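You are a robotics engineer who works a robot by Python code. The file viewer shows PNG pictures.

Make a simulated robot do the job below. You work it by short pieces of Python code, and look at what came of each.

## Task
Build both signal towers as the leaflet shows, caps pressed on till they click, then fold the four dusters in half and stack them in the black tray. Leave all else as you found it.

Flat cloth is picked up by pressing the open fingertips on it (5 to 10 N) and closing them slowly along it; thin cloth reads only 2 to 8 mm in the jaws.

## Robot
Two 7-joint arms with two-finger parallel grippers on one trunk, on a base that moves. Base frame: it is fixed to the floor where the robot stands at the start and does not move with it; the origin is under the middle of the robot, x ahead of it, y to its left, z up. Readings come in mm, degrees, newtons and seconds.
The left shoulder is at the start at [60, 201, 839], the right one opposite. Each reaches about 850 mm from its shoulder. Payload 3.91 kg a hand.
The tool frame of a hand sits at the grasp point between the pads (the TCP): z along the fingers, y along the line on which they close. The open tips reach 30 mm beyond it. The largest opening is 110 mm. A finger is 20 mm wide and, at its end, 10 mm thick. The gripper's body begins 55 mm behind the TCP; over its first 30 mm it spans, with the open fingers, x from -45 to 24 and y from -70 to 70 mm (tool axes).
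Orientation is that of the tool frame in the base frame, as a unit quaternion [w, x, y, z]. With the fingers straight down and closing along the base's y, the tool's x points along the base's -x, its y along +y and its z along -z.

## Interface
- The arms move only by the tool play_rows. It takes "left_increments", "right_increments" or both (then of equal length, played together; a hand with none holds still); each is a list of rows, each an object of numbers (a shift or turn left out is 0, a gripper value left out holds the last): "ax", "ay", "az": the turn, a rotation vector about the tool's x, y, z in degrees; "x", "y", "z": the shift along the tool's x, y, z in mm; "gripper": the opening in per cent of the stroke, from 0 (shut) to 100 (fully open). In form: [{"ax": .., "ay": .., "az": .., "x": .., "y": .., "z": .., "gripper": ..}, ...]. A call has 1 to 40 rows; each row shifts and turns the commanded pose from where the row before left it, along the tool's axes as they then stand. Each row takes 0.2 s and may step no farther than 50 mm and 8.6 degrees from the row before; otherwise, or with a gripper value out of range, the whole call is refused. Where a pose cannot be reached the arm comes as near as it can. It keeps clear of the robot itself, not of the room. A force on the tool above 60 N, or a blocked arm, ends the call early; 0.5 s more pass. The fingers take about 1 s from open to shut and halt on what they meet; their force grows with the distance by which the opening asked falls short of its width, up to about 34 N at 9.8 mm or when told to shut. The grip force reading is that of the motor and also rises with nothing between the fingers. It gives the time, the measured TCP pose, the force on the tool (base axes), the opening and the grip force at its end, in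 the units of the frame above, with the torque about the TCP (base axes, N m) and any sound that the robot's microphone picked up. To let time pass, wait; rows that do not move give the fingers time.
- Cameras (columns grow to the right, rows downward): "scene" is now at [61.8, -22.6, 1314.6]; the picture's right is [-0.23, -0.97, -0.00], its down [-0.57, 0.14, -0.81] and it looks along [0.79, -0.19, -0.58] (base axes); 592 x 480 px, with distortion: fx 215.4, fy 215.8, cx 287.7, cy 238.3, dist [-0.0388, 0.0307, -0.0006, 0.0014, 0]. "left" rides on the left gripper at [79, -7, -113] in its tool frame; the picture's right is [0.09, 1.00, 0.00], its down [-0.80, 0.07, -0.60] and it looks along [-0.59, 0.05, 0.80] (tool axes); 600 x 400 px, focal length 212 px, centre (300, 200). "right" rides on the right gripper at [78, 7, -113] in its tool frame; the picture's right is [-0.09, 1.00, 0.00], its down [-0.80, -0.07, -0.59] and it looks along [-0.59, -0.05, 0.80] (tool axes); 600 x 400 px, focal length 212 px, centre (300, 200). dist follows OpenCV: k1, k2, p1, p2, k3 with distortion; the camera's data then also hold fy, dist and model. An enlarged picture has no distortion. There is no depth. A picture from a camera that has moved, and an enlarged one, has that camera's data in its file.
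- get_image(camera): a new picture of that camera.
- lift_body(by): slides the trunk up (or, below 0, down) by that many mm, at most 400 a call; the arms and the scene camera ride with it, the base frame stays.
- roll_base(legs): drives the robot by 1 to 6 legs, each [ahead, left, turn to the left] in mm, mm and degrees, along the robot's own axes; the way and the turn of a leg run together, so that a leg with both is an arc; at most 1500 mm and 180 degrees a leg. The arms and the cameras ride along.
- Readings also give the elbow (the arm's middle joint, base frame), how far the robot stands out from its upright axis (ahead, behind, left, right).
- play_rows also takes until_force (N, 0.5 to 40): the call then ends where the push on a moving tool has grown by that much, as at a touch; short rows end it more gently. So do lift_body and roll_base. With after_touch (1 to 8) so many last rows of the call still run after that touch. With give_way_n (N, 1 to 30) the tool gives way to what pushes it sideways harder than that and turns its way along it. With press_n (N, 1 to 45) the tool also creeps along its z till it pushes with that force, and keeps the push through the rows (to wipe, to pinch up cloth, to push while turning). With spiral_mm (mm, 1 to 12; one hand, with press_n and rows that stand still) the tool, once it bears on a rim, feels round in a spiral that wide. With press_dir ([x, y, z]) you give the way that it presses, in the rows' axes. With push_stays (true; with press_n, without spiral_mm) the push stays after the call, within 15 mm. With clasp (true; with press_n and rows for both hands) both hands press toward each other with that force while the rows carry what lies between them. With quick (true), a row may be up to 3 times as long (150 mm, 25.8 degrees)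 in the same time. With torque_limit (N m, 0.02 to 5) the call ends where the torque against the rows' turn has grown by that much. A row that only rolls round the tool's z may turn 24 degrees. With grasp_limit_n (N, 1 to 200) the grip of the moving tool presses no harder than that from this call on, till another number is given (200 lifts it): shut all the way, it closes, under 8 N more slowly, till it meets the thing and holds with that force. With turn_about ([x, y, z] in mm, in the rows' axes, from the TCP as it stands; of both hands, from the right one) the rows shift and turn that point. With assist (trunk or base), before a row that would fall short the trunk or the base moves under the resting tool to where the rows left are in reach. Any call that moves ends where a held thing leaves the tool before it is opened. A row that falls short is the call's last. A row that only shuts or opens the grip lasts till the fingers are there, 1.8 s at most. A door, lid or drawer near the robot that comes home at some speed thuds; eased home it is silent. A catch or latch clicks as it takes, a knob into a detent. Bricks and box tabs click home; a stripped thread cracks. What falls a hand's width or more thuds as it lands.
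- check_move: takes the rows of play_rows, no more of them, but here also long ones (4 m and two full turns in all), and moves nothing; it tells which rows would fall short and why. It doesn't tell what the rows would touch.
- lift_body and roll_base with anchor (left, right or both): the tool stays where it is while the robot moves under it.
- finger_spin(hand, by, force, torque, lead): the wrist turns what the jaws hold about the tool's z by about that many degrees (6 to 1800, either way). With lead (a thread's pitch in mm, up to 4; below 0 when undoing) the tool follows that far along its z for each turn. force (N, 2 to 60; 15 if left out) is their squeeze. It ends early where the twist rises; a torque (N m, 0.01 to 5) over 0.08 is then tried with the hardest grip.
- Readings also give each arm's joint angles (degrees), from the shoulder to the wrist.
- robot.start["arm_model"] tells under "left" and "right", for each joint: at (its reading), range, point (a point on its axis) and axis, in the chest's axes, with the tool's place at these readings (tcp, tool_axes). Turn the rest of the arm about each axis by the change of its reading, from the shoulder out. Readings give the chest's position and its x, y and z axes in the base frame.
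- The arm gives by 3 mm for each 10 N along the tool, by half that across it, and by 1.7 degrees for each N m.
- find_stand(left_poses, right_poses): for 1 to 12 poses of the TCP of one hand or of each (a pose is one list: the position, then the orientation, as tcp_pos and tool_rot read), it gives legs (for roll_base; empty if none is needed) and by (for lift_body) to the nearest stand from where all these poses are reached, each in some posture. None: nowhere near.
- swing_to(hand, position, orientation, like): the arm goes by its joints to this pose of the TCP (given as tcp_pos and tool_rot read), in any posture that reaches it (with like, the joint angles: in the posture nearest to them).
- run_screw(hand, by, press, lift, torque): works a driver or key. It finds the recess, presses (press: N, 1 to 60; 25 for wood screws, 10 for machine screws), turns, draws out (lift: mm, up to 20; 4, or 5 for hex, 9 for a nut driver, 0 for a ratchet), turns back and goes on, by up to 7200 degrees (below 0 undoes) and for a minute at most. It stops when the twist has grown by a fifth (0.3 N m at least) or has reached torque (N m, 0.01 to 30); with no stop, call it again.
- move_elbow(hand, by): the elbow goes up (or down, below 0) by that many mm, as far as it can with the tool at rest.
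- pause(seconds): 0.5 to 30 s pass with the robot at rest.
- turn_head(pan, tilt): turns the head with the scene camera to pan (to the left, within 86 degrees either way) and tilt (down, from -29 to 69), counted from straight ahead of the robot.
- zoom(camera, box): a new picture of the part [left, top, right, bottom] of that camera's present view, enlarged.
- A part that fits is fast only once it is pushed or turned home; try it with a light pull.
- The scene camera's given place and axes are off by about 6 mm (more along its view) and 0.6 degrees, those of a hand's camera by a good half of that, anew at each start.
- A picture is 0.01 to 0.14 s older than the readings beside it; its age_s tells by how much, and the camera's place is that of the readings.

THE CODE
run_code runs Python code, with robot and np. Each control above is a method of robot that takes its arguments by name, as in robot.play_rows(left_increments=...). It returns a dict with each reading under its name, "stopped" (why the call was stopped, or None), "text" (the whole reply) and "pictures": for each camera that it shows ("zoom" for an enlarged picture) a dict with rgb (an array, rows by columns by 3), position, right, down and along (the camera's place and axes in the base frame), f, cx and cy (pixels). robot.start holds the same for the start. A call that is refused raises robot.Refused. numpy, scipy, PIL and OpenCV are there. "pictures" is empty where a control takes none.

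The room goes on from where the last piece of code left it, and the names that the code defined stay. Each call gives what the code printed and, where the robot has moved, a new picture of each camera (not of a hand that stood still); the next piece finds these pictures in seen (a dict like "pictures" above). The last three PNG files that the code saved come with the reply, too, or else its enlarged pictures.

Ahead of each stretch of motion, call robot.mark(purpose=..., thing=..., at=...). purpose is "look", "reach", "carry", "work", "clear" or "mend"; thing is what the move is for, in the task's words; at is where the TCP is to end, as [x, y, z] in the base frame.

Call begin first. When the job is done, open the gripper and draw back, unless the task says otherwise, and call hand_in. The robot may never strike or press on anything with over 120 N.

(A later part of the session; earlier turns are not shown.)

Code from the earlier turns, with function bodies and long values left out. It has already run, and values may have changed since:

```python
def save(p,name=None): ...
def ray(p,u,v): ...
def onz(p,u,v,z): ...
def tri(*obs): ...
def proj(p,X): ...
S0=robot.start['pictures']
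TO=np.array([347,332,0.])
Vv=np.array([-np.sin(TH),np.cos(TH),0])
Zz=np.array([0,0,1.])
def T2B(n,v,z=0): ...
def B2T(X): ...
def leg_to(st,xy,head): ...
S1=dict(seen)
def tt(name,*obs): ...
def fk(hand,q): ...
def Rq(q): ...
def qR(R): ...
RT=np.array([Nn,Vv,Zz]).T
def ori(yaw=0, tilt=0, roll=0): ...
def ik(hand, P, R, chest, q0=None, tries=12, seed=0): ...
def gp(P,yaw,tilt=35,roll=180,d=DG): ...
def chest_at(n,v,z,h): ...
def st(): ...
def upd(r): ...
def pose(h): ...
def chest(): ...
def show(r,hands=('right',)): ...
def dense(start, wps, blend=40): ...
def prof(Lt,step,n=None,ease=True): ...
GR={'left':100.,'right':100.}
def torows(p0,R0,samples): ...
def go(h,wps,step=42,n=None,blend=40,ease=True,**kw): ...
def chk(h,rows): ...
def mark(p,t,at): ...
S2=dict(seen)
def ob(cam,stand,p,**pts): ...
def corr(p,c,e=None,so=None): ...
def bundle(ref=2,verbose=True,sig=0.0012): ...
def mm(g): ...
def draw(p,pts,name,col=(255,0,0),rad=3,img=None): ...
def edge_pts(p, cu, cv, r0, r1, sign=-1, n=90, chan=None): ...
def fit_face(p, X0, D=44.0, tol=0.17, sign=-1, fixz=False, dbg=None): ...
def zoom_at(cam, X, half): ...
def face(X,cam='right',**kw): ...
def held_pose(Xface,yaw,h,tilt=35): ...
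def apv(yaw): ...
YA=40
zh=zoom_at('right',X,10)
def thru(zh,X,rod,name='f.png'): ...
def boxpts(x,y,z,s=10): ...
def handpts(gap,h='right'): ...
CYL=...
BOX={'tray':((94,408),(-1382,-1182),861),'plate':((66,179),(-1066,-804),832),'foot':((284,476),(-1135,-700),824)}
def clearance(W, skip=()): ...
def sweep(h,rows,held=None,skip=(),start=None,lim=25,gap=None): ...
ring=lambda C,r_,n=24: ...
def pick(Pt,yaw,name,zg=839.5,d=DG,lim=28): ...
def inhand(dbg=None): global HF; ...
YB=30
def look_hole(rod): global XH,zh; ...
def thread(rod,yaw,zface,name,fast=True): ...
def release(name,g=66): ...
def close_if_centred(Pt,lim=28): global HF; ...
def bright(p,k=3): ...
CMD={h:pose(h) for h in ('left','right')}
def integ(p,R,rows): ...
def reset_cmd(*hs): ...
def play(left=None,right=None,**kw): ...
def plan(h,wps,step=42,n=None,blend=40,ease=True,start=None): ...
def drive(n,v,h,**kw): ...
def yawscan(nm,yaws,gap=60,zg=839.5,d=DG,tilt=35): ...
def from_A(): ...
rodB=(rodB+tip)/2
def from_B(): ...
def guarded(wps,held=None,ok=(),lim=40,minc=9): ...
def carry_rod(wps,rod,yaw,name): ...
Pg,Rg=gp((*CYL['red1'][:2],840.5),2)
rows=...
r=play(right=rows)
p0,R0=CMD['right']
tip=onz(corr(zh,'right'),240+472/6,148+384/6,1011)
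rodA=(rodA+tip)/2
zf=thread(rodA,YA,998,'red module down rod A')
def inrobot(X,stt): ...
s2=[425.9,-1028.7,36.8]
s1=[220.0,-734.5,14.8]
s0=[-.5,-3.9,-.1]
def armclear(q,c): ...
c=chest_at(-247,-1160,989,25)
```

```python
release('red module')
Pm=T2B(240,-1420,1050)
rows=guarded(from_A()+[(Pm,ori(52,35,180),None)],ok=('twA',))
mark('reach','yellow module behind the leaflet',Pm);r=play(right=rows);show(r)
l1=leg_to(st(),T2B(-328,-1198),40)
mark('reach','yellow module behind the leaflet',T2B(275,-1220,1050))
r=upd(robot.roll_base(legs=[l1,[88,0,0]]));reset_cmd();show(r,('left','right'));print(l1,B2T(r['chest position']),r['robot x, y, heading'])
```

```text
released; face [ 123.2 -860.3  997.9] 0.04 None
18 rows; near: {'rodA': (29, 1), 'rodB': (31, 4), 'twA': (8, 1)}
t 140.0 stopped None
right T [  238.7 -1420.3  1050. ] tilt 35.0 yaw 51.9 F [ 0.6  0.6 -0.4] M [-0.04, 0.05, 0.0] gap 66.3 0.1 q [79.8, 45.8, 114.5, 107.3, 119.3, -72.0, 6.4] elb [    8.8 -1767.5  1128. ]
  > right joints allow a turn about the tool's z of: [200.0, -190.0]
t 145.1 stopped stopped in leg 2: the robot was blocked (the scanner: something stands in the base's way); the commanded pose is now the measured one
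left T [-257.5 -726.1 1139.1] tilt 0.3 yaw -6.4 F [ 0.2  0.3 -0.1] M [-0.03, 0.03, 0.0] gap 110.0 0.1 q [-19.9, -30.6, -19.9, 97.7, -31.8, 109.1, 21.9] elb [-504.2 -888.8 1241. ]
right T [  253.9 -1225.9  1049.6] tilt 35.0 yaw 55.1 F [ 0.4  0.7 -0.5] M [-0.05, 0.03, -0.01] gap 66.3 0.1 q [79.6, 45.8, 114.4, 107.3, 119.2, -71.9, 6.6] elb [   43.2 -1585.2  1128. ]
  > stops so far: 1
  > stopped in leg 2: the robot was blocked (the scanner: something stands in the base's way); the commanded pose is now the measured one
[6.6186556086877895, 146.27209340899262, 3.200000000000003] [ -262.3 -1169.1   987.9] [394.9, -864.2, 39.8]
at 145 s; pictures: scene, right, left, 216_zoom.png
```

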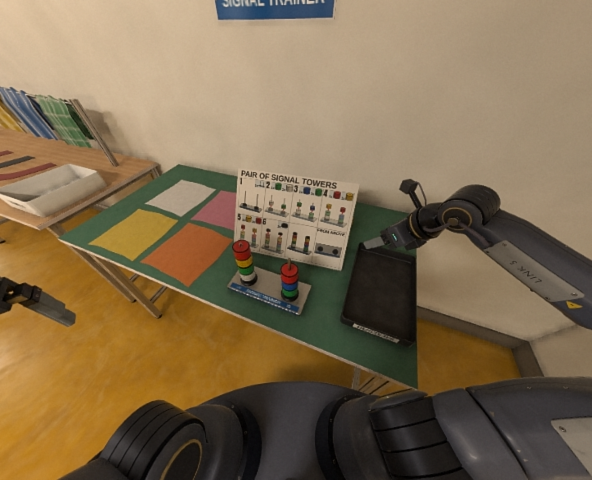

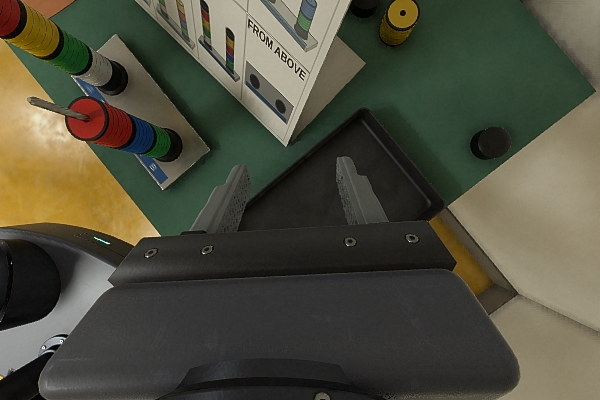

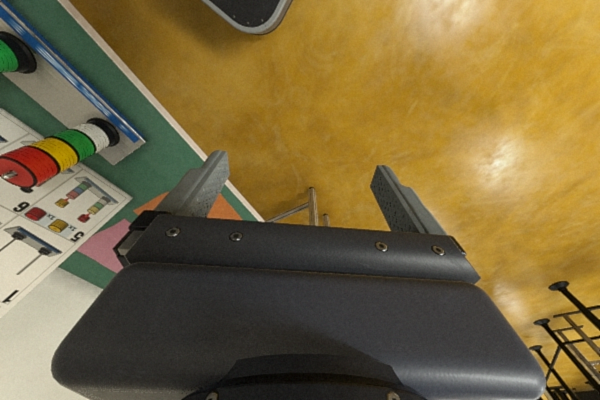

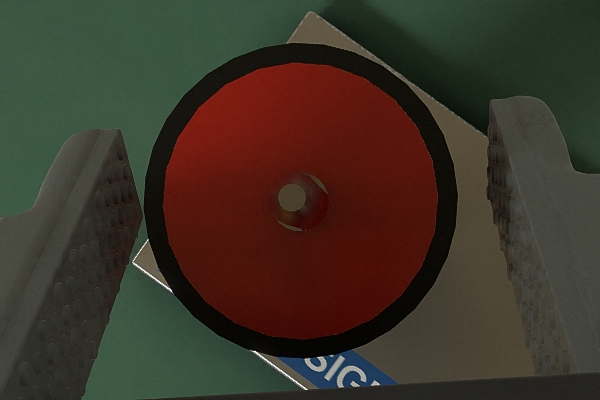

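```python
X,e,n,z=face(T2B(543.4,-1105.5,853.6));print('yel2',B2T(X),e,n)
X,e,n,z=face(T2B(124,-1010,962));print('B',B2T(X),e,n)
c=chest()
for nm,P,yaw,tilt in [('yel2',(543.4,-1105.5,840.5),62,35),('cap2',(535,-1040.5,833),70,45),('cap2',(535,-1040.5,833),70,40),('cap2',(535,-1040.5,833),70,35)]:
    Pp,R=gp(P,yaw,tilt);o=ik('right',Pp,R,c,q0=[23,67,49,52,97,-51,31],tries=1)
    cl=clearance((Pp+handpts(62)@R.T-TO)@RT,(nm[:4],'yel2'))
    print(nm,yaw,tilt,[(k,round(x)) for k,x in sorted(cl.items(),key=lambda a:a[1])[:3]],[(round(m),q.round(),armclear(q,c)) for m,q in o])
Pg,Rg=gp((543.4,-1105.5,840.5),63)
wps=[(T2B(470,-1235,990),ori(60,35,180),None,70),(Pg+[0,0,65],Rg,mm(62))]
rows=guarded(wps);print(robot.check_move(right_increments=plan('right',wps+[(Pg,Rg,None)]))['text'])
```

```text
yel2 [  544.7 -1107.    853.2] 0.04197143962524663 57
B [  121.7 -1007.2   959. ] 0.06514071619150741 71
yel2 62 35 [('cap2', 13), ('foot', 29), ('tray', 55)] [(34, array([ 30.,  78.,  79.,  36., 106., -66., -37.]), (121, array([  210.8, -1366.9,   996.9]), array([  483.6, -1217.9,  1022.3])))]
cap2 70 45 [('foot', 16), ('tray', 50), ('leaflet', 61)] [(32, array([ 27.,  84.,  83.,  34., 111., -60., -47.]), (102, array([  212.3, -1344.7,   970.4]), array([  481.3, -1188. ,   989.9])))]
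cap2 70 40 [('foot', 17), ('leaflet', 50), ('tray', 59)] [(27, array([ 23.,  83.,  82.,  29., 108., -65., -47.]), (89, array([  213.2, -1323.9,   981.2]), array([  486.2, -1174.6,  1003. ])))]
cap2 70 35 [('foot', 18), ('leaflet', 38), ('tray', 68)] [(19, array([ 18.,  83.,  81.,  21., 106., -69., -48.]), (73, array([  211.9, -1296.7,   991.7]), array([  491.4, -1160.2,  1014.8])))]
12 rows; near: {'yel2': (36, 11), 'leaflet': (35, 10)}
every row is in reach
at 145 s; pictures: scene, 222_zoom.png, 224_zoom.png
```

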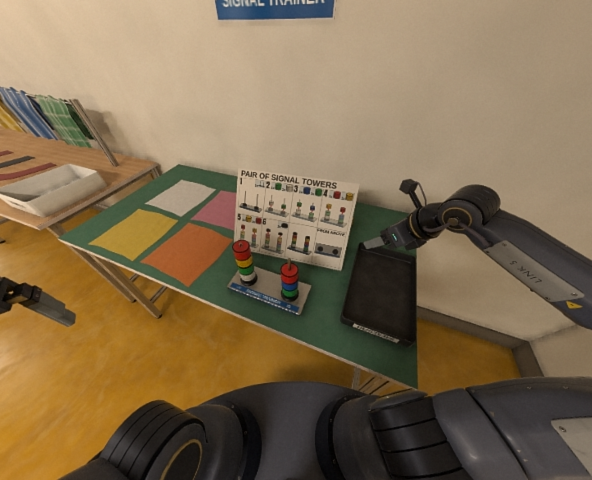

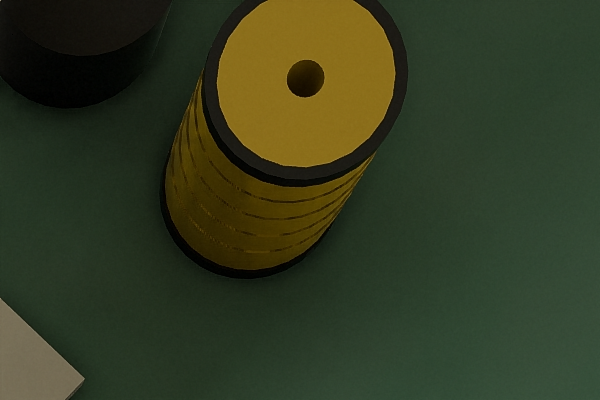

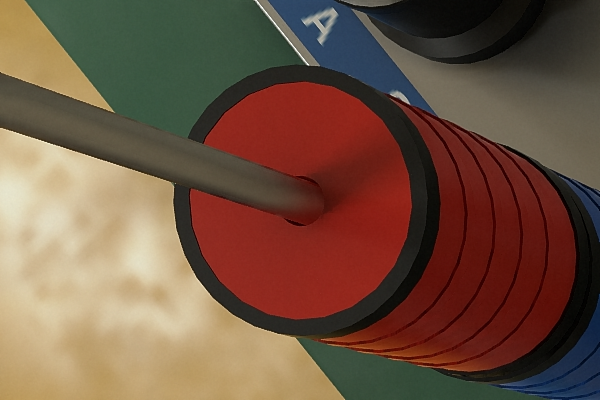

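```python
mark('reach','yellow module',Pg);r=play(right=rows);show(r)
X,e,n,z=face(T2B(543.4,-1105.5,853.6));print('yel2',B2T(X),e,n);CYL['yel2']=tuple(B2T(X)[:2])+(25,854)
zc2b=zoom_at('right',T2B(535,-1040.5,830),45)
draw(bright(corr(zc2b,'right')),ring(T2B(535,-1040.5,836),25)+ring(T2B(535,-1040.5,818),25),'c2.png',rad=1)
```

```text
t 148.4 stopped None
right T [  539.6 -1115.1   920.2] tilt 34.9 yaw 62.6 F [ 0.6  0.8 -0.5] M [-0.05, 0.05, 0.01] gap 63.3 0.1 q [26.2, 73.4, 81.4, 31.5, 106.3, -72.6, -37.7] elb [  210.  -1356.6  1030. ]
  > right joints allow a turn about the tool's z of: [210.0, -130.0]
  > stops so far: 1
yel2 [  542.1 -1107.4   853.5] 0.038117611448738487 72
at 148 s; pictures: scene, right, c2.png
```

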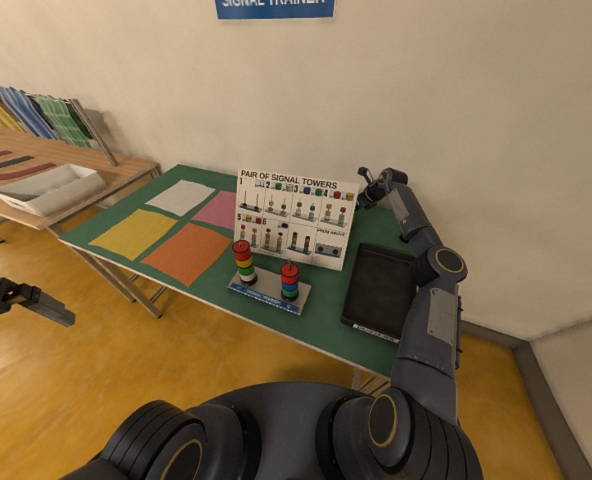

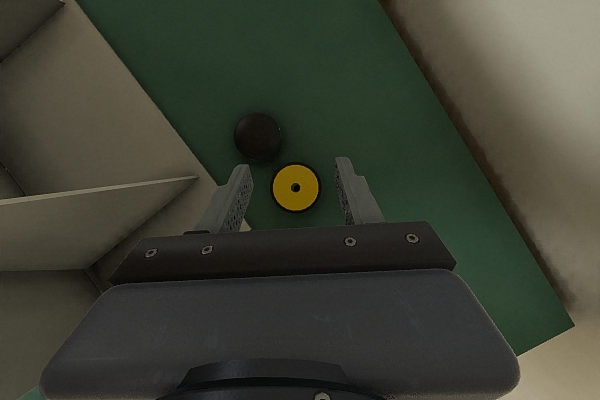

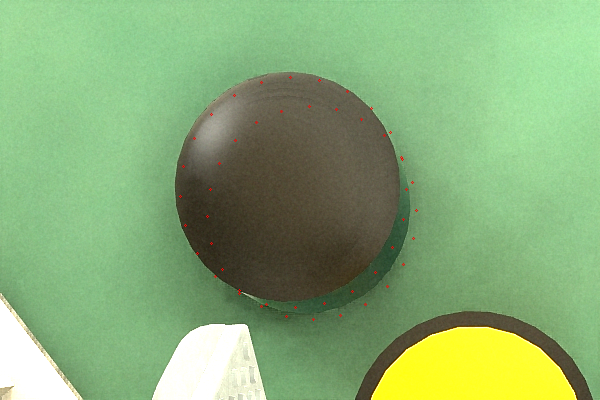

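```python
q=corr(seen['right'],'right')
print('rib foot',B2T(onz(q,197,177,821)),'foot edge',B2T(onz(q,215,183,821)),B2T(onz(q,75,0,821)))
Pg,Rg=gp((*CYL['yel2'][:2],840.5),63)
mark('reach','yellow module',Pg)
r=go('right',[(Pg,Rg,None)],step=25);show(r)
close_if_centred(CYL['yel2'][:2]);CYL.pop('yel2')
zc2c=zoom_at('right',T2B(535,-1040.5,830),45)
p0,R0=CMD['right']
YB=35
carry_rod([(p0+[0,0,50]-Vv*8,R0,None,22),(T2B(470,-1250,990),ori(58,35,180),None,70),(T2B(300,-1215,1065),ori(48,35,180),None,70),(T2B(150,-1070,1074),ori(38,35,180),None,40)],rodB,YB,'yellow module to rod B')
```

```text
rib foot [  450.5 -1036.8   821. ] foot edge [  464.8 -1053.4   821. ] [ 435.1 -791.3  821. ]
t 149.8 stopped None
right T [  537.8 -1116.6   855. ] tilt 34.9 yaw 62.6 F [ 0.4  0.8 -0.5] M [-0.07, 0.05, 0.0] gap 63.3 0.1 q [30.6, 78.2, 80.1, 37.0, 105.1, -66.4, -37.3] elb [  211.  -1372.4   995. ]
  > right joints allow a turn about the tool's z of: [210.0, -130.0]
  > stops so far: 1
before closing [  542.  -1107.3   853.7] 0.04 in tool [ 7.7 -0.6  6.9]
t 150.8 stopped None
right T [  537.7 -1116.5   855.2] tilt 35.0 yaw 63.1 F [ 0.8  0.8 -0.4] M [-0.07, 0.06, 0.01] gap 49.2 25.2 q [30.5, 78.3, 80.3, 36.6, 105.3, -66.7, -37.5] elb [  211.3 -1371.4   995. ]
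  > right joints allow a turn about the tool's z of: [210.0, -130.0]
  > stops so far: 1
face [  541.6 -1107.5   853.8] 0.03 72 in tool [7.23, -0.66, 6.77]
19 rows; near: {'rodB': (22, 18), 'cap2': (17, 0), 'foot': (35, 0)}
t 155.1 stopped None
right T [  116.2 -1017.3  1054.8] tilt 35.0 yaw 35.3 F [0.6 0.2 0.1] M [-0.05, 0.11, 0.02] gap 49.0 25.3 q [14.4, 25.8, 74.4, 111.6, 112.7, -68.9, 71.3] elb [   63.7 -1392.9  1261. ]
  > right joints allow a turn about the tool's z of: [110.0, -250.0]
  > stops so far: 1
face [  123.9 -1011.   1053.4] 0.06 72 in tool [7.43, -0.71, 6.88]
crop origin 241 149 x6; expected tip [329.5 216.4]
at 155 s; pictures: scene, right, f.png
```

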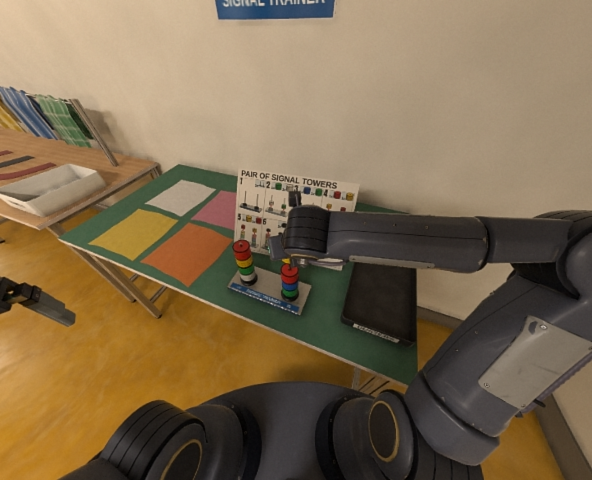

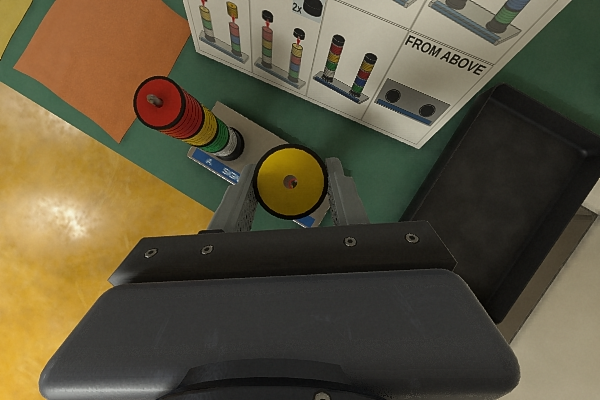

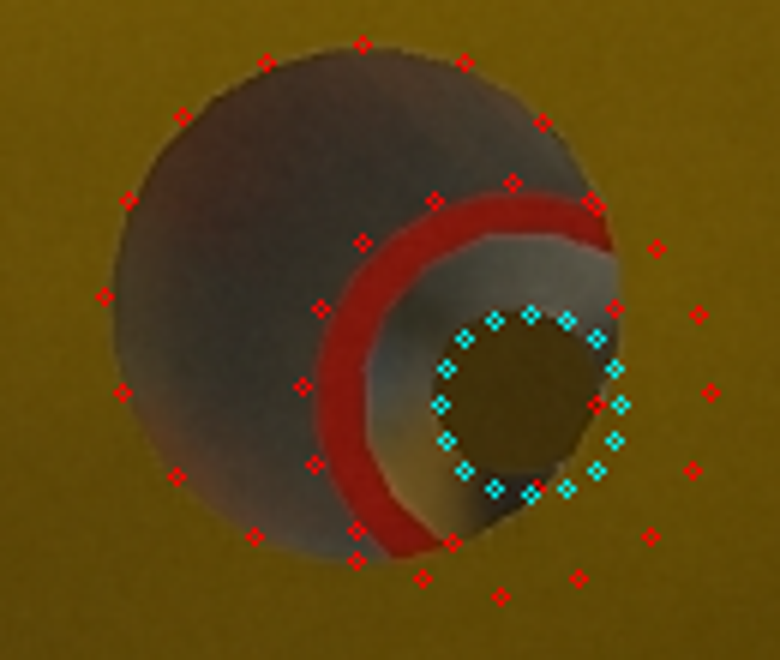

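```python
tip=onz(corr(zh,'right'),241+506/6,149+389/6,1011);print(B2T(tip));rodB=np.r_[tip[:2],1011]
zf=thread(rodB,YB,998,'yellow module down rod B');CYL['twB']=(124.3,-1010.7,25,998)
assert abs(zf-998)<2
XB=release('yellow module')
X,e,n,z=face(T2B(123.2,-860.5,998));print('A top',B2T(X),e,n)
for nm,zz in (('b',zc2b),('c',zc2c)):
    X,e,n=fit_face(bright(corr(zz,'right'),2),T2B(533.5,-1041,835),D=50,sign=1,tol=.12,dbg='c'+nm+'.png');print(nm,B2T(X),e,n)
```

```text
[  123.9 -1010.2  1011. ]
t 158.5 stopped stopped in row 14 (right hand): the force on the tool changed by as much as was asked; the commanded pose now lies on the row's line, as far along as the tool got
right T [  116.7 -1016.6   999.3] tilt 34.9 yaw 35.0 F [ 0.3  0.3 -0.4] M [-0.05, 0.06, -0.01] gap 49.0 25.0 q [11.9, 29.5, 67.9, 118.3, 104.7, -63.8, 80.0] elb [   79.6 -1379.6  1252. ]
  > right joints allow a turn about the tool's z of: [90.0, -250.0]
  > stops so far: 1
  > stopped in row 14 (right hand): the force on the tool changed by as much as was asked; the commanded pose now lies on the row's line, as far along as the tool got
face at [  124.5 -1010.3   997.9]
released; face [  124.6 -1010.5   997.9] 0.05 None
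A top [ 123.2 -858.4  996.7] 0.06526472381946391 72
b [  534.4 -1038.3   835.3] 0.05666635175856527 71
c [  534.2 -1038.1   835.2] 0.06986239590913712 70
at 160 s; pictures: scene, right, cb.png, cc.png
```

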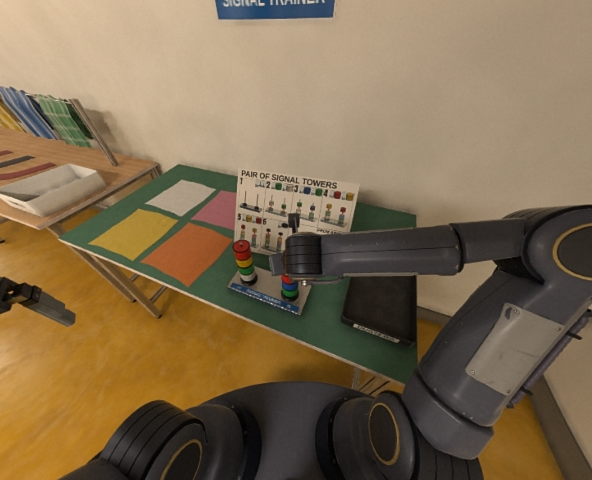

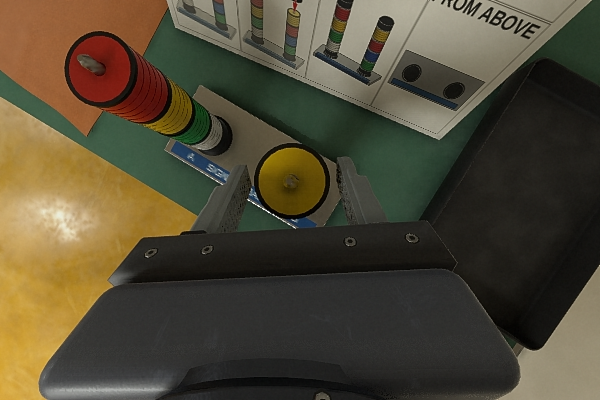

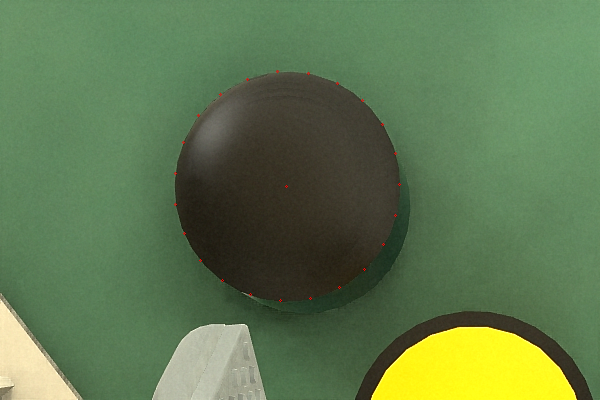

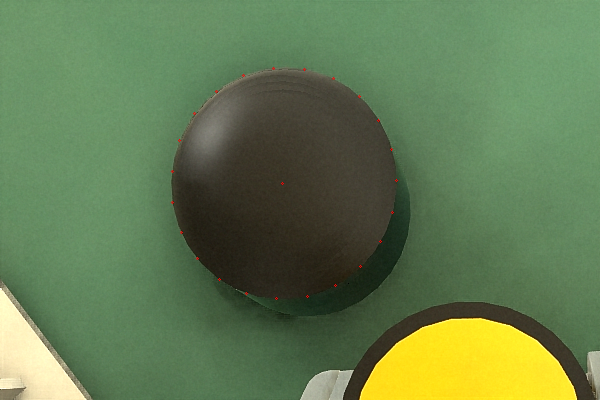

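```python
CYL['cap2']=(534.3,-1038.2,25,840)
BOX['rib']=((380,455),(-1042,-1032),900)
def cap_pose(n,v,yaw,tilt,zc=820.6,h=1.0):
    R=ori(yaw,tilt,180);corner=np.array([-10,0,30.]) if tilt>5 else np.array([0,0,30.])
    return T2B(n,v,zc)-apv(yaw)*h-R@corner,R
TC=43
Pg,Rg=cap_pose(534.3,-1038.2,70,TC);print(B2T(Pg))
p0,R0=CMD['right']
wps=[(p0-apv(YB)*25+[0,0,50],R0,None,25),(T2B(280,-1215,1040),ori(50,38,180),None,70),(T2B(480,-1200,950),ori(66,TC,180),None,70),(Pg+[0,0,45]-apv(70)*15,Rg,None,25),(Pg+[0,0,6],Rg,None)]
rows=guarded(wps,ok=('twB','cap2'))
mark('reach','cap',Pg);r=play(right=rows);show(r)
def capfit(X0,dbg=None):
    z=zoom_at('right',X0,34);X,e,n=fit_face(bright(corr(z,'right'),2),X0,D=50,sign=1,tol=.12,dbg=dbg);return X,e,n
X,e,n=capfit(T2B(534.3,-1038.2,835.3),'f.png');print(B2T(X),e,n)
```

```text
[  529.5 -1051.5   849.4]
20 rows; near: {'rodB': (15, 3), 'twB': (8, 1), 'cap2': (7, 19), 'foot': (16, 19), 'rib': (10, 19), 'leaflet': (28, 11)}
t 164.1 stopped None
right T [  529.7 -1051.5   853.7] tilt 43.2 yaw 70.1 F [ 0.8  1.1 -0.6] M [-0.04, 0.07, 0.04] gap 66.1 0.0 q [26.6, 82.2, 82.3, 34.2, 110.3, -61.9, -45.7] elb [  213.4 -1344.    980. ]
  > right joints allow a turn about the tool's z of: [220.0, -120.0]
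  > stops so far: 1
[  534.3 -1037.9   835.4] 0.03660346036814843 71
at 164 s; pictures: scene, right, f.png
```

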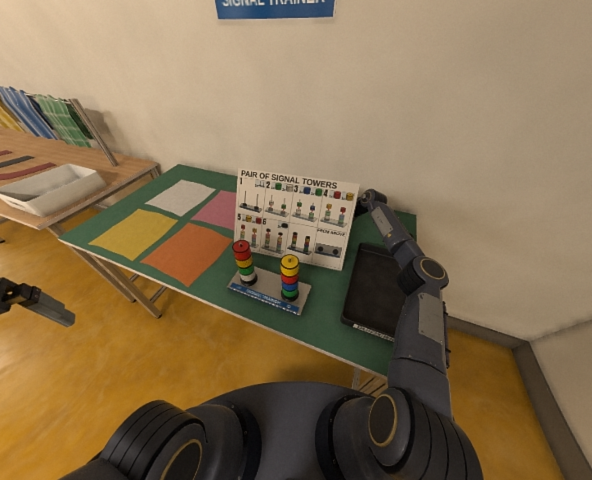

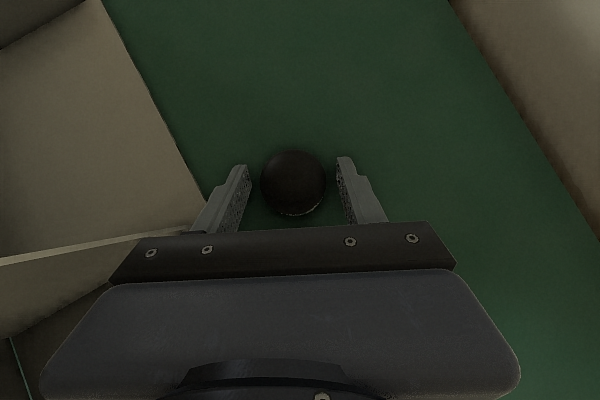

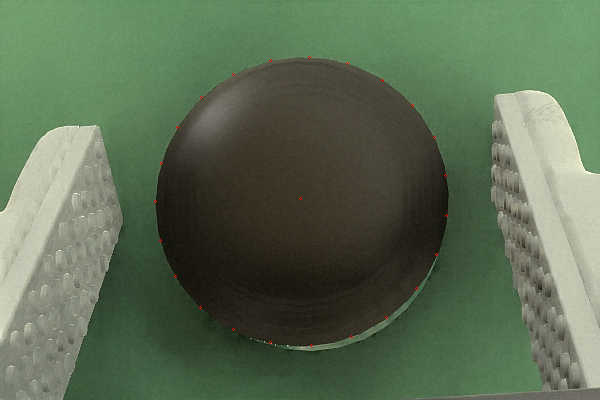

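```python
Pg,Rg=cap_pose(534.3,-1037.9,70,TC,zc=820.0)
r=go('right',[(Pg,Rg,None)],n=2,ease=False,until_force=4);show(r)
r=play(right=[dict(gripper=0)],grasp_limit_n=200);show(r)
X,e,n=capfit(T2B(534.3,-1038,835.3));p0,R0=pose('right');HC=R0.T@(X-p0);UPC=R0.T@Zz;print(B2T(X),e,n,HC)
CYL.pop('cap2')
p0,R0=CMD['right']
rodB=T2B(124.3,-1010.4,1011)
Pb,Rb=held_pose(np.r_[rodB[:2],1011+17.5+6],YB,HC,TC)
rows=guarded([(p0+[0,0,45]-apv(70)*15,R0,None,22),(T2B(480,-1210,960),ori(64,TC,180),None,70),(T2B(290,-1215,1060),ori(48,TC,180),None,70),(Pb+[0,0,18],Rb,None,14),(Pb,Rb,None)],gap=None) if False else None
wps=[(p0+[0,0,45]-apv(70)*15,R0,None,22),(T2B(480,-1210,960),ori(64,TC,180),None,70),(T2B(290,-1215,1060),ori(48,TC,180),None,70),(Pb+[0,0,22],Rb,None,16),(Pb,Rb,None)]
GR['right']=mm(48);rows=guarded(wps,ok=('rodB',));GR['right']=0
mark('carry','cap to tower B',Pb);r=play(right=rows);show(r)
p0,R0=pose('right');X,e,n=capfit(p0+R0@HC,'f.png');print(B2T(X),e,n,R0.T@(X-p0))
```

```text
t 165.2 stopped None
right T [  529.2 -1050.8   848.9] tilt 43.2 yaw 70.0 F [ 0.7  1.1 -0.9] M [-0.0, 0.06, 0.04] gap 66.1 0.0 q [26.9, 82.6, 82.2, 34.5, 110.2, -61.4, -45.6] elb [  213.3 -1344.    977. ]
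  > right joints allow a turn about the tool's z of: [220.0, -120.0]
  > stops so far: 1
t 166.4 stopped None
right T [  529.1 -1050.8   849.7] tilt 43.1 yaw 70.2 F [ 0.9  0.8 -1. ] M [0.01, 0.06, 0.04] gap 48.6 33.4 q [26.8, 82.4, 82.1, 34.5, 110.1, -61.5, -45.5] elb [  213.4 -1344.    978. ]
  > right joints allow a turn about the tool's z of: [220.0, -120.0]
  > stops so far: 1
[  533.2 -1037.7   835.7] 0.05163810087428544 69 [ 0.4 -0.6 19.6]
19 rows; near: {'rodB': (22, 18), 'twB': (23, 18), 'foot': (24, 0), 'rib': (11, 0), 'leaflet': (28, 2)}
t 170.8 stopped None
right T [  112.1 -1018.6  1049.3] tilt 43.0 yaw 34.9 F [ 0.2 -0.1  0.3] M [-0.02, 0.08, 0.02] gap 48.6 33.9 q [13.8, 21.3, 72.2, 118.5, 105.2, -61.9, 79.7] elb [   41.2 -1399.4  1273. ]
  > right joints allow a turn about the tool's z of: [90.0, -250.0]
  > stops so far: 1
[  123.4 -1010.1  1035. ] 0.05374494656938822 72 [ 0.6 -0.6 20.1]
at 171 s; pictures: scene, right, f.png
```

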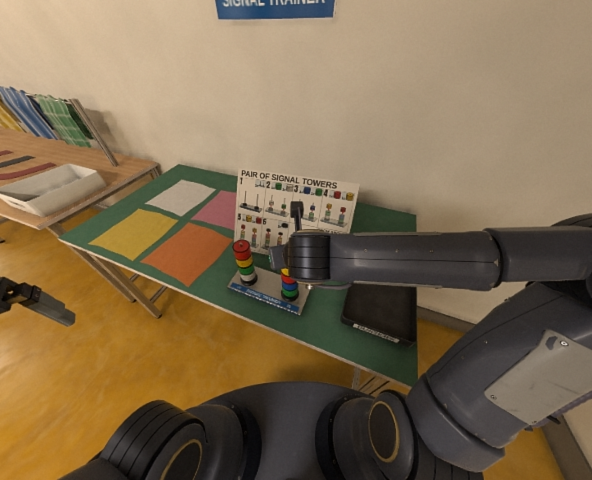

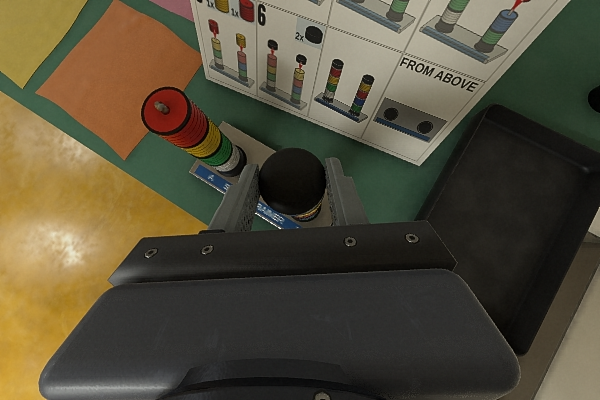

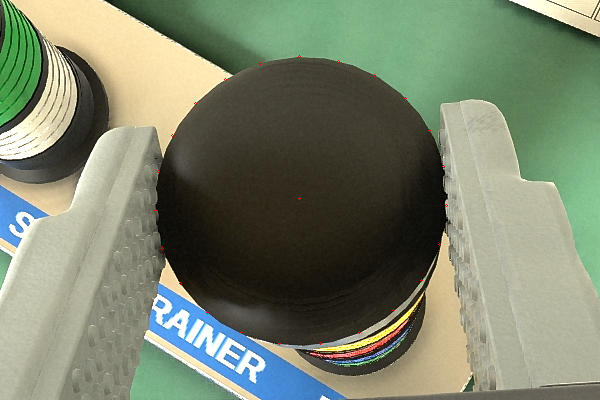

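```python
HC=R0.T@(X-p0)
Pb,Rb=held_pose(np.r_[rodB[:2],1011+17.5+1],YB,HC,TC)
Pd,_=held_pose(np.r_[rodB[:2],1012],YB,HC,TC)
mark('work','cap on tower B',Pd)
rows=plan('right',[(Pb,Rb,None)],n=2,ease=False)+plan('right',[(Pd,Rb,None)],step=2,ease=False,start=(Pb,Rb))
r=play(right=rows,until_force=5);show(r)
p0,R0=pose('right');X,e,n=capfit(p0+R0@HC,'f.png');print(B2T(X),e,n,R0.T@(X-p0))
```

```text
t 173.5 stopped stopped in row 11 (right hand): the force on the tool changed by as much as was asked; the commanded pose now lies on the row's line, as far along as the tool got
right T [  112.7 -1018.5  1031.5] tilt 43.2 yaw 35.0 F [ 0.9 -0.5  2.4] M [-0.08, 0.1, -0.03] gap 48.6 33.4 q [12.5, 22.8, 69.8, 120.7, 101.9, -60.8, 83.0] elb [   47.9 -1393.9  1270. ]
  > right joints allow a turn about the tool's z of: [90.0, -250.0]
  > stops so far: 1
  > stopped in row 11 (right hand): the force on the tool changed by as much as was asked; the commanded pose now lies on the row's line, as far along as the tool got
[  123.9 -1009.8  1017.3] 0.05279973103755964 71 [ 0.6 -0.7 20. ]
at 174 s; pictures: scene, right, f.png
```

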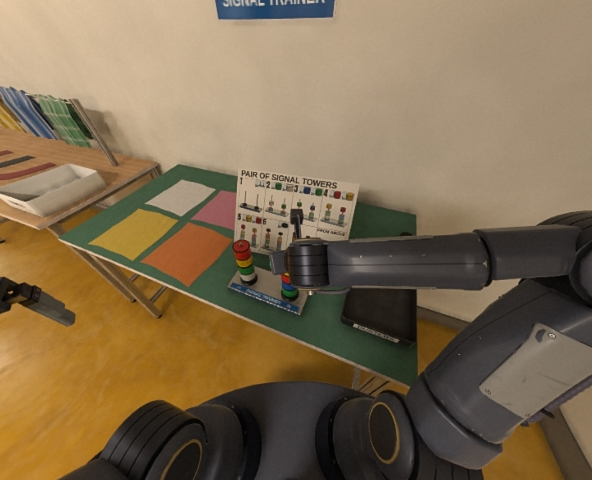

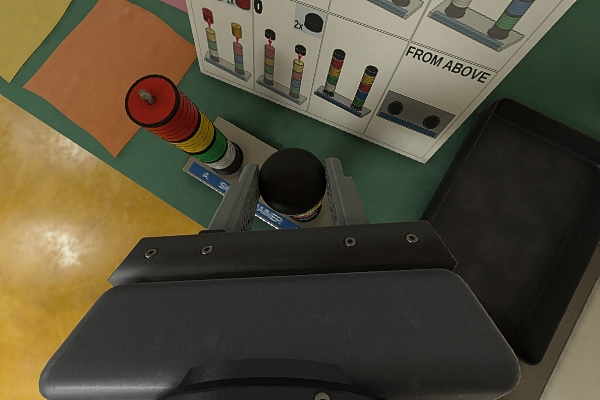

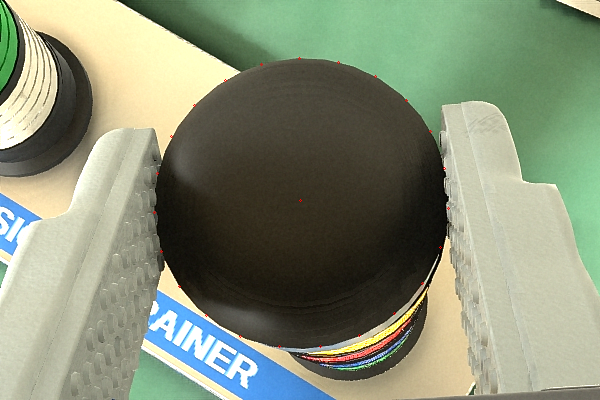

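```python
p0,R0=CMD['right'];dirp=-Zz+apv(YB)*0.25
mark('work','cap on tower B',p0+dirp*3)
r=go('right',[(p0+dirp*8,R0,None)],n=8,ease=False,until_force=24);show(r)
p0,R0=pose('right');X,e,n=capfit(p0+R0@HC,'f.png');print(B2T(X),e,n,R0.T@(X-p0))
```

```text
t 175.3 stopped None
right T [  113.  -1018.9  1030.2] tilt 43.7 yaw 34.9 F [-0.2 -5.  17. ] M [-0.05, 0.06, -0.06] gap 48.6 34.1 q [12.3, 23.0, 69.3, 121.1, 100.8, -60.5, 83.8] elb [   48.8 -1394.1  1270. ]
  > right joints allow a turn about the tool's z of: [90.0, -250.0]
  > heard: snap
  > stops so far: 1
[  124.3 -1010.2  1016.1] 0.045454586918626916 71 [ 0.5 -0.7 20. ]
at 175 s; pictures: scene, f.png
```

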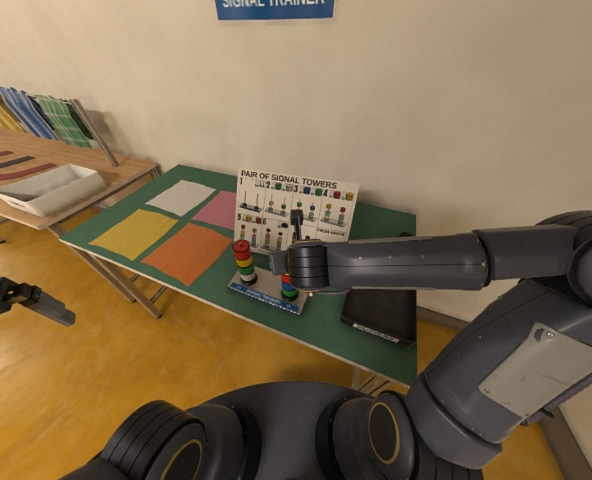

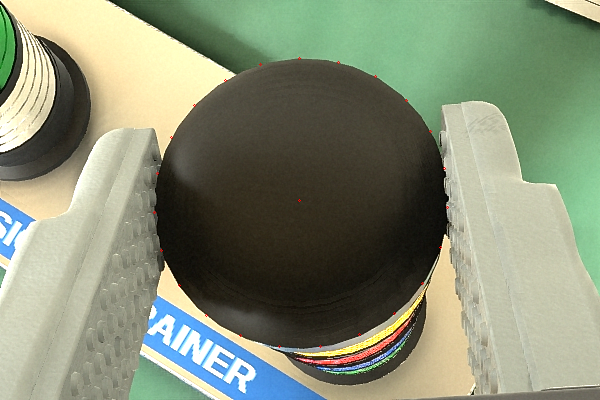

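```python
p0,R0=CMD['right']
mark('work','cap on tower B',p0+[0,0,1])
r=go('right',[(p0-dirp*9.6,R0,None)],n=4,ease=False);show(r);reset_cmd('right')
p0,R0=pose('right');X,e,n=capfit(p0+R0@HC);print(B2T(X),e,n,R0.T@(X-p0))
```

```text
t 176.4 stopped None
right T [  113.2 -1018.8  1030.4] tilt 43.0 yaw 35.0 F [ 0.6 -0.6 -7.2] M [-0.02, 0.09, -0.01] gap 48.6 33.4 q [12.5, 22.6, 69.6, 120.8, 102.0, -60.5, 83.0] elb [   47.6 -1394.9  1271. ]
  > right joints allow a turn about the tool's z of: [90.0, -250.0]
  > stops so far: 1
[  124.4 -1010.2  1016. ] 0.04278995677798392 71 [ 0.6 -0.6 20.2]
at 176 s; pictures: scene, 280_zoom.png
```

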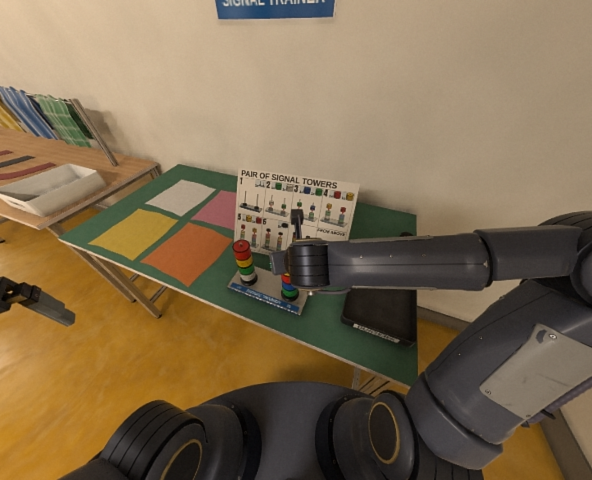

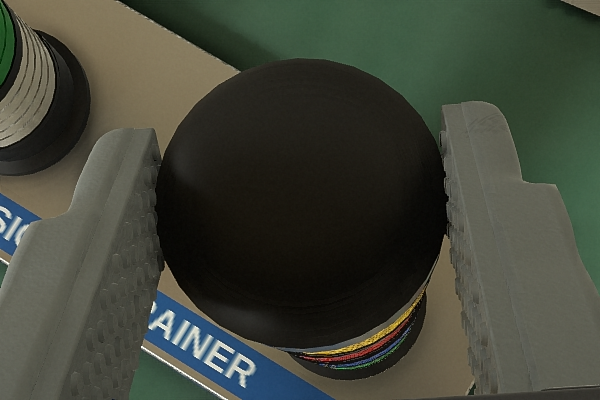

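```python
mark('clear','cap on tower B',pose('right')[0]);r=play(right=[dict(gripper=mm(66))]);reset_cmd('right');show(r)
CYL['twB']=(124.3,-1010.4,25,1021)
X,e,n,z=face(T2B(123.2,-860.5,998));print('A top',B2T(X),e,n)
TC=35
Pg,Rg=cap_pose(541.5,-1349.5,32,TC)
p0,R0=CMD['right']
wps=[(p0-apv(YB)*15+[0,0,45],R0,None,22),(T2B(300,-1210,1030),ori(34,38,180),None,80),(Pg+[0,0,65],Rg,None,35),(Pg+[0,0,6],Rg,None)]
rows=guarded(wps,ok=('twB','cap1'))
mark('reach','cap',Pg);r=play(right=rows);show(r)
X,e,n=capfit(T2B(541.5,-1349.5,835.5),'f.png');print(B2T(X),e,n)
```

```text
t 178.6 stopped None
right T [  113.8 -1019.6  1029.4] tilt 43.0 yaw 35.0 F [0.6 0.4 0.5] M [-0.04, 0.11, 0.03] gap 65.5 0.1 q [12.8, 22.6, 69.5, 121.0, 101.9, -60.2, 83.0] elb [   47.6 -1394.9  1271. ]
  > right joints allow a turn about the tool's z of: [90.0, -250.0]
  > stops so far: 1
A top [ 123.9 -858.3  996.6] 0.06704448048823686 72
19 rows; near: {'rodB': (27, 3), 'twB': (6, 0), 'cap1': (8, 17), 'tray': (32, 18)}
t 183.6 stopped None
right T [  530.6 -1354.6   857.8] tilt 35.0 yaw 32.1 F [ 0.6 -0.2  0.4] M [0.0, 0.09, 0.04] gap 65.5 0.1 q [59.7, 64.0, 72.8, 60.2, 108.2, -53.7, -12.6] elb [  140.1 -1532.5  1037. ]
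  > right joints allow a turn about the tool's z of: [200.0, -160.0]
  > stops so far: 1
[  541.5 -1350.4   835.4] 0.040377277825509594 72
at 184 s; pictures: scene, right, f.png
```

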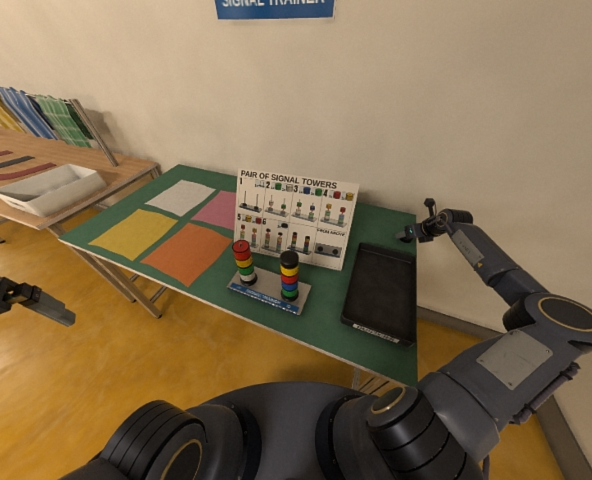

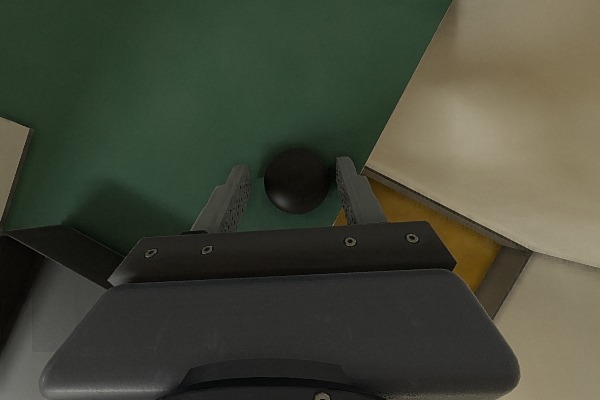

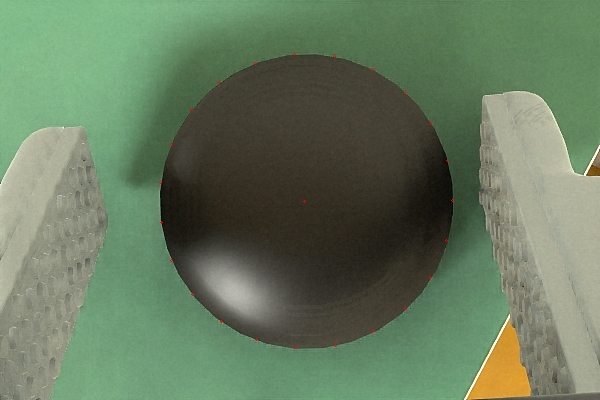

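```python
Pg,Rg=cap_pose(541.5,-1350.4,32,TC,zc=820.0)
r=go('right',[(Pg,Rg,None)],n=2,ease=False,until_force=4);show(r)
r=play(right=[dict(gripper=0)]);show(r)
X,e,n=capfit(T2B(541.5,-1350.4,835.4));p0,R0=pose('right');HC=R0.T@(X-p0);print(B2T(X),e,n,HC)
CYL.pop('cap1')
p0,R0=CMD['right']
rodA=T2B(123.5,-860.2,1011);YA=35
Pb,Rb=held_pose(np.r_[rodA[:2],1011+17.5+6],YA,HC,TC)
wps=[(p0+[0,0,85],R0,None,40),(T2B(290,-1220,1060),ori(34,TC,180),None,90),(T2B(160,-1020,1082),Rb,None,60),(Pb+[0,0,25],Rb,None,18),(Pb,Rb,None)]
GR['right']=mm(48);rows=guarded(wps);GR['right']=0
mark('carry','cap to tower A',Pb);r=play(right=rows);show(r)
p0,R0=pose('right');X,e,n=capfit(p0+R0@HC,'f.png');HC=R0.T@(X-p0);print(B2T(X),e,n,HC)
X,e,n=capfit(T2B(124.4,-1010.2,1016));print('cap B',B2T(X),e,n)
```

```text
t 184.5 stopped None
right T [  532.4 -1356.3   850.7] tilt 35.0 yaw 32.1 F [0.2 0.  1.1] M [-0.03, 0.1, 0.02] gap 65.5 0.0 q [59.6, 64.8, 72.6, 59.7, 108.0, -53.3, -13.2] elb [  141.4 -1531.8  1033. ]
  > right joints allow a turn about the tool's z of: [200.0, -160.0]
  > stops so far: 1
t 185.8 stopped None
right T [  531.9 -1355.6   850.7] tilt 34.9 yaw 31.7 F [ 0.8 -0.2  0.9] M [-0.06, 0.07, 0.0] gap 48.9 34.0 q [59.6, 64.6, 72.4, 60.0, 107.8, -53.1, -12.7] elb [  141.4 -1531.8  1034. ]
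  > right joints allow a turn about the tool's z of: [200.0, -160.0]
  > stops so far: 1
[  540.6 -1349.3   835.6] 0.04370697509733823 72 [ 0.2 -0.8 18.6]
22 rows; near: {'rodA': (21, 21), 'twA': (21, 21), 'twB': (31, 16), 'tray': (30, 0)}
t 191.3 stopped None
right T [ 115.4 -867.2 1050.9] tilt 35.1 yaw 35.0 F [0.2 0.  0.1] M [-0.02, 0.06, 0.01] gap 48.9 33.6 q [-16.3, 47.6, 56.7, 85.9, 101.4, -77.8, 74.4] elb [   99.  -1237.8  1225. ]
  > right joints allow a turn about the tool's z of: [100.0, -240.0]
  > stops so far: 1
[ 123.9 -860.4 1035.8] 0.042511458833400795 72 [ 0.2 -0.7 18.6]
cap B [  123.9 -1011.6  1015.4] 0.20654906676067597 63
at 191 s; pictures: scene, right, f.png
```

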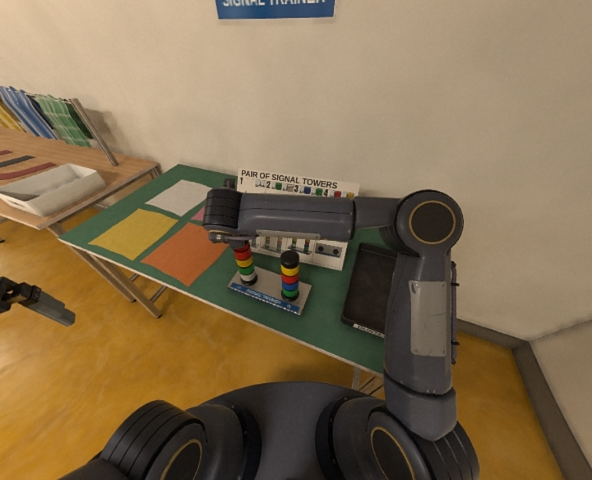

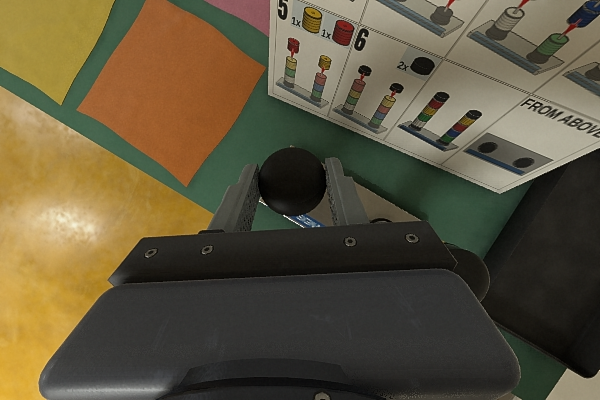

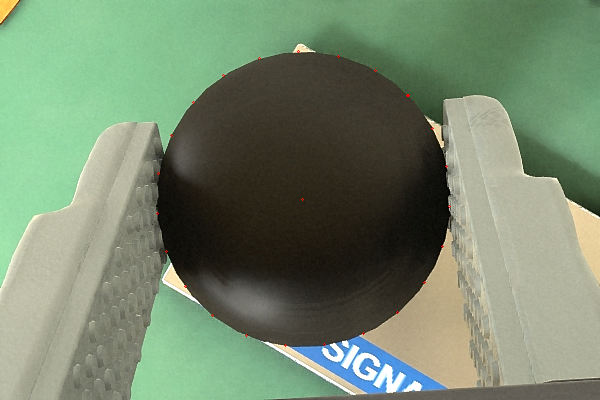

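```python
rodA=T2B(123.4,-860.6,1011)
Pb,Rb=held_pose(np.r_[rodA[:2],1011+17.5+1],YA,HC,TC)
Pd,_=held_pose(np.r_[rodA[:2],1012],YA,HC,TC)
mark('work','cap on tower A',Pd)
rows=plan('right',[(Pb,Rb,None)],n=2,ease=False)+plan('right',[(Pd,Rb,None)],step=2,ease=False,start=(Pb,Rb))
r=play(right=rows,until_force=5);show(r)
p0,R0=pose('right');X,e,n=capfit(p0+R0@HC);print(B2T(X),e,n)
assert X[2]<1019.5
p0,R0=CMD['right'];dirp=-Zz+apv(YA)*0.2
r=go('right',[(p0+dirp*8,R0,None)],n=8,ease=False,until_force=26);show(r)
p0,R0=pose('right');X,e,n=capfit(p0+R0@HC,'f.png');print(B2T(X),e,n,R0.T@(X-p0))
```

```text
t 194.1 stopped stopped in row 11 (right hand): the force on the tool changed by as much as was asked; the commanded pose now lies on the row's line, as far along as the tool got
right T [ 114.5 -867.5 1032.5] tilt 35.2 yaw 34.7 F [ 0.6 -0.2  0.6] M [-0.01, 0.09, 0.04] gap 48.9 33.9 q [-15.9, 48.3, 55.6, 88.3, 100.2, -75.9, 76.5] elb [  101.5 -1236.4  1222. ]
  > right joints allow a turn about the tool's z of: [100.0, -240.0]
  > stops so far: 1
  > stopped in row 11 (right hand): the force on the tool changed by as much as was asked; the commanded pose now lies on the row's line, as far along as the tool got
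[ 123.  -860.8 1017.3] 0.040047573430037176 72
t 196.0 stopped None
right T [ 114.6 -867.2 1031.2] tilt 35.4 yaw 34.6 F [-0.9 -1.4 15.6] M [-0.25, 0.03, -0.01] gap 48.9 34.0 q [-16.0, 48.5, 55.3, 88.3, 99.8, -75.8, 76.7] elb [  102.  -1234.5  1222. ]
  > right joints allow a turn about the tool's z of: [100.0, -250.0]
  > heard: snap
  > stops so far: 1
[ 123.2 -860.5 1016.1] 0.04137115398449254 72 [ 0.2 -0.6 18.6]
at 196 s; pictures: scene, right, f.png
```

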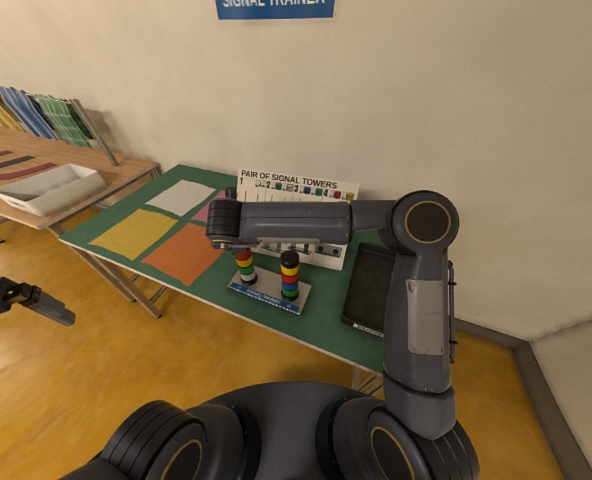

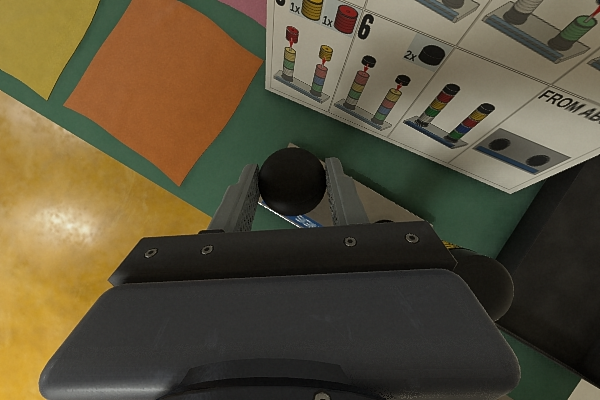

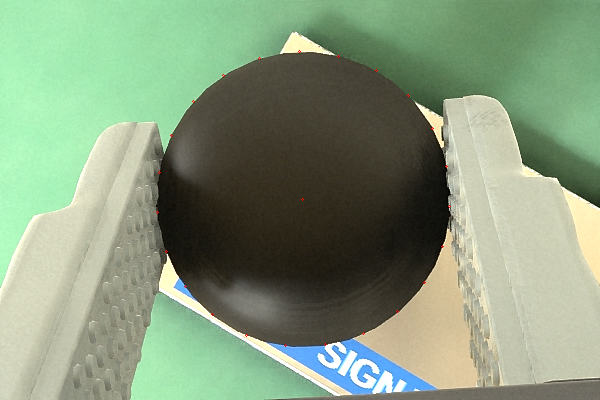

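```python
p0,R0=CMD['right']
r=go('right',[(p0-dirp*8.8,R0,None)],n=4,ease=False);show(r);reset_cmd('right')
assert (RT.T@np.array(r['right_contact_force']))[2]<-2.5
mark('clear','cap on tower A',pose('right')[0]);r=play(right=[dict(gripper=mm(70))]);reset_cmd('right');show(r)
CYL['twA']=(123.2,-860.6,25,1021)
Z4={}
Z4['d']=robot.zoom(camera='scene',box=[70,155,245,298])['pictures']['zoom']
Z4['t']=robot.zoom(camera='scene',box=[310,230,460,352])['pictures']['zoom']
Z4['r']=robot.zoom(camera='right',box=[0,0,300,200])['pictures']['zoom']
```

```text
t 197.1 stopped None
right T [ 114.6 -867.2 1031.2] tilt 35.2 yaw 34.3 F [-1.  -0.3 -5.5] M [-0.01, -0.08, 0.01] gap 48.9 33.2 q [-16.1, 48.3, 55.3, 88.4, 100.1, -75.8, 76.6] elb [  100.7 -1235.2  1222. ]
  > right joints allow a turn about the tool's z of: [100.0, -240.0]
  > stops so far: 1
t 198.8 stopped None
right T [ 114.5 -867.  1031.6] tilt 35.2 yaw 34.4 F [ 0.4 -0.   0.4] M [0.01, 0.08, 0.02] gap 69.9 0.2 q [-16.2, 48.4, 55.2, 88.2, 100.1, -76.0, 76.5] elb [  101.  -1234.2  1222. ]
  > right joints allow a turn about the tool's z of: [100.0, -240.0]
  > stops so far: 1
at 199 s; pictures: scene, right, 310_zoom.png, 311_zoom.png, 312_zoom.png
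```

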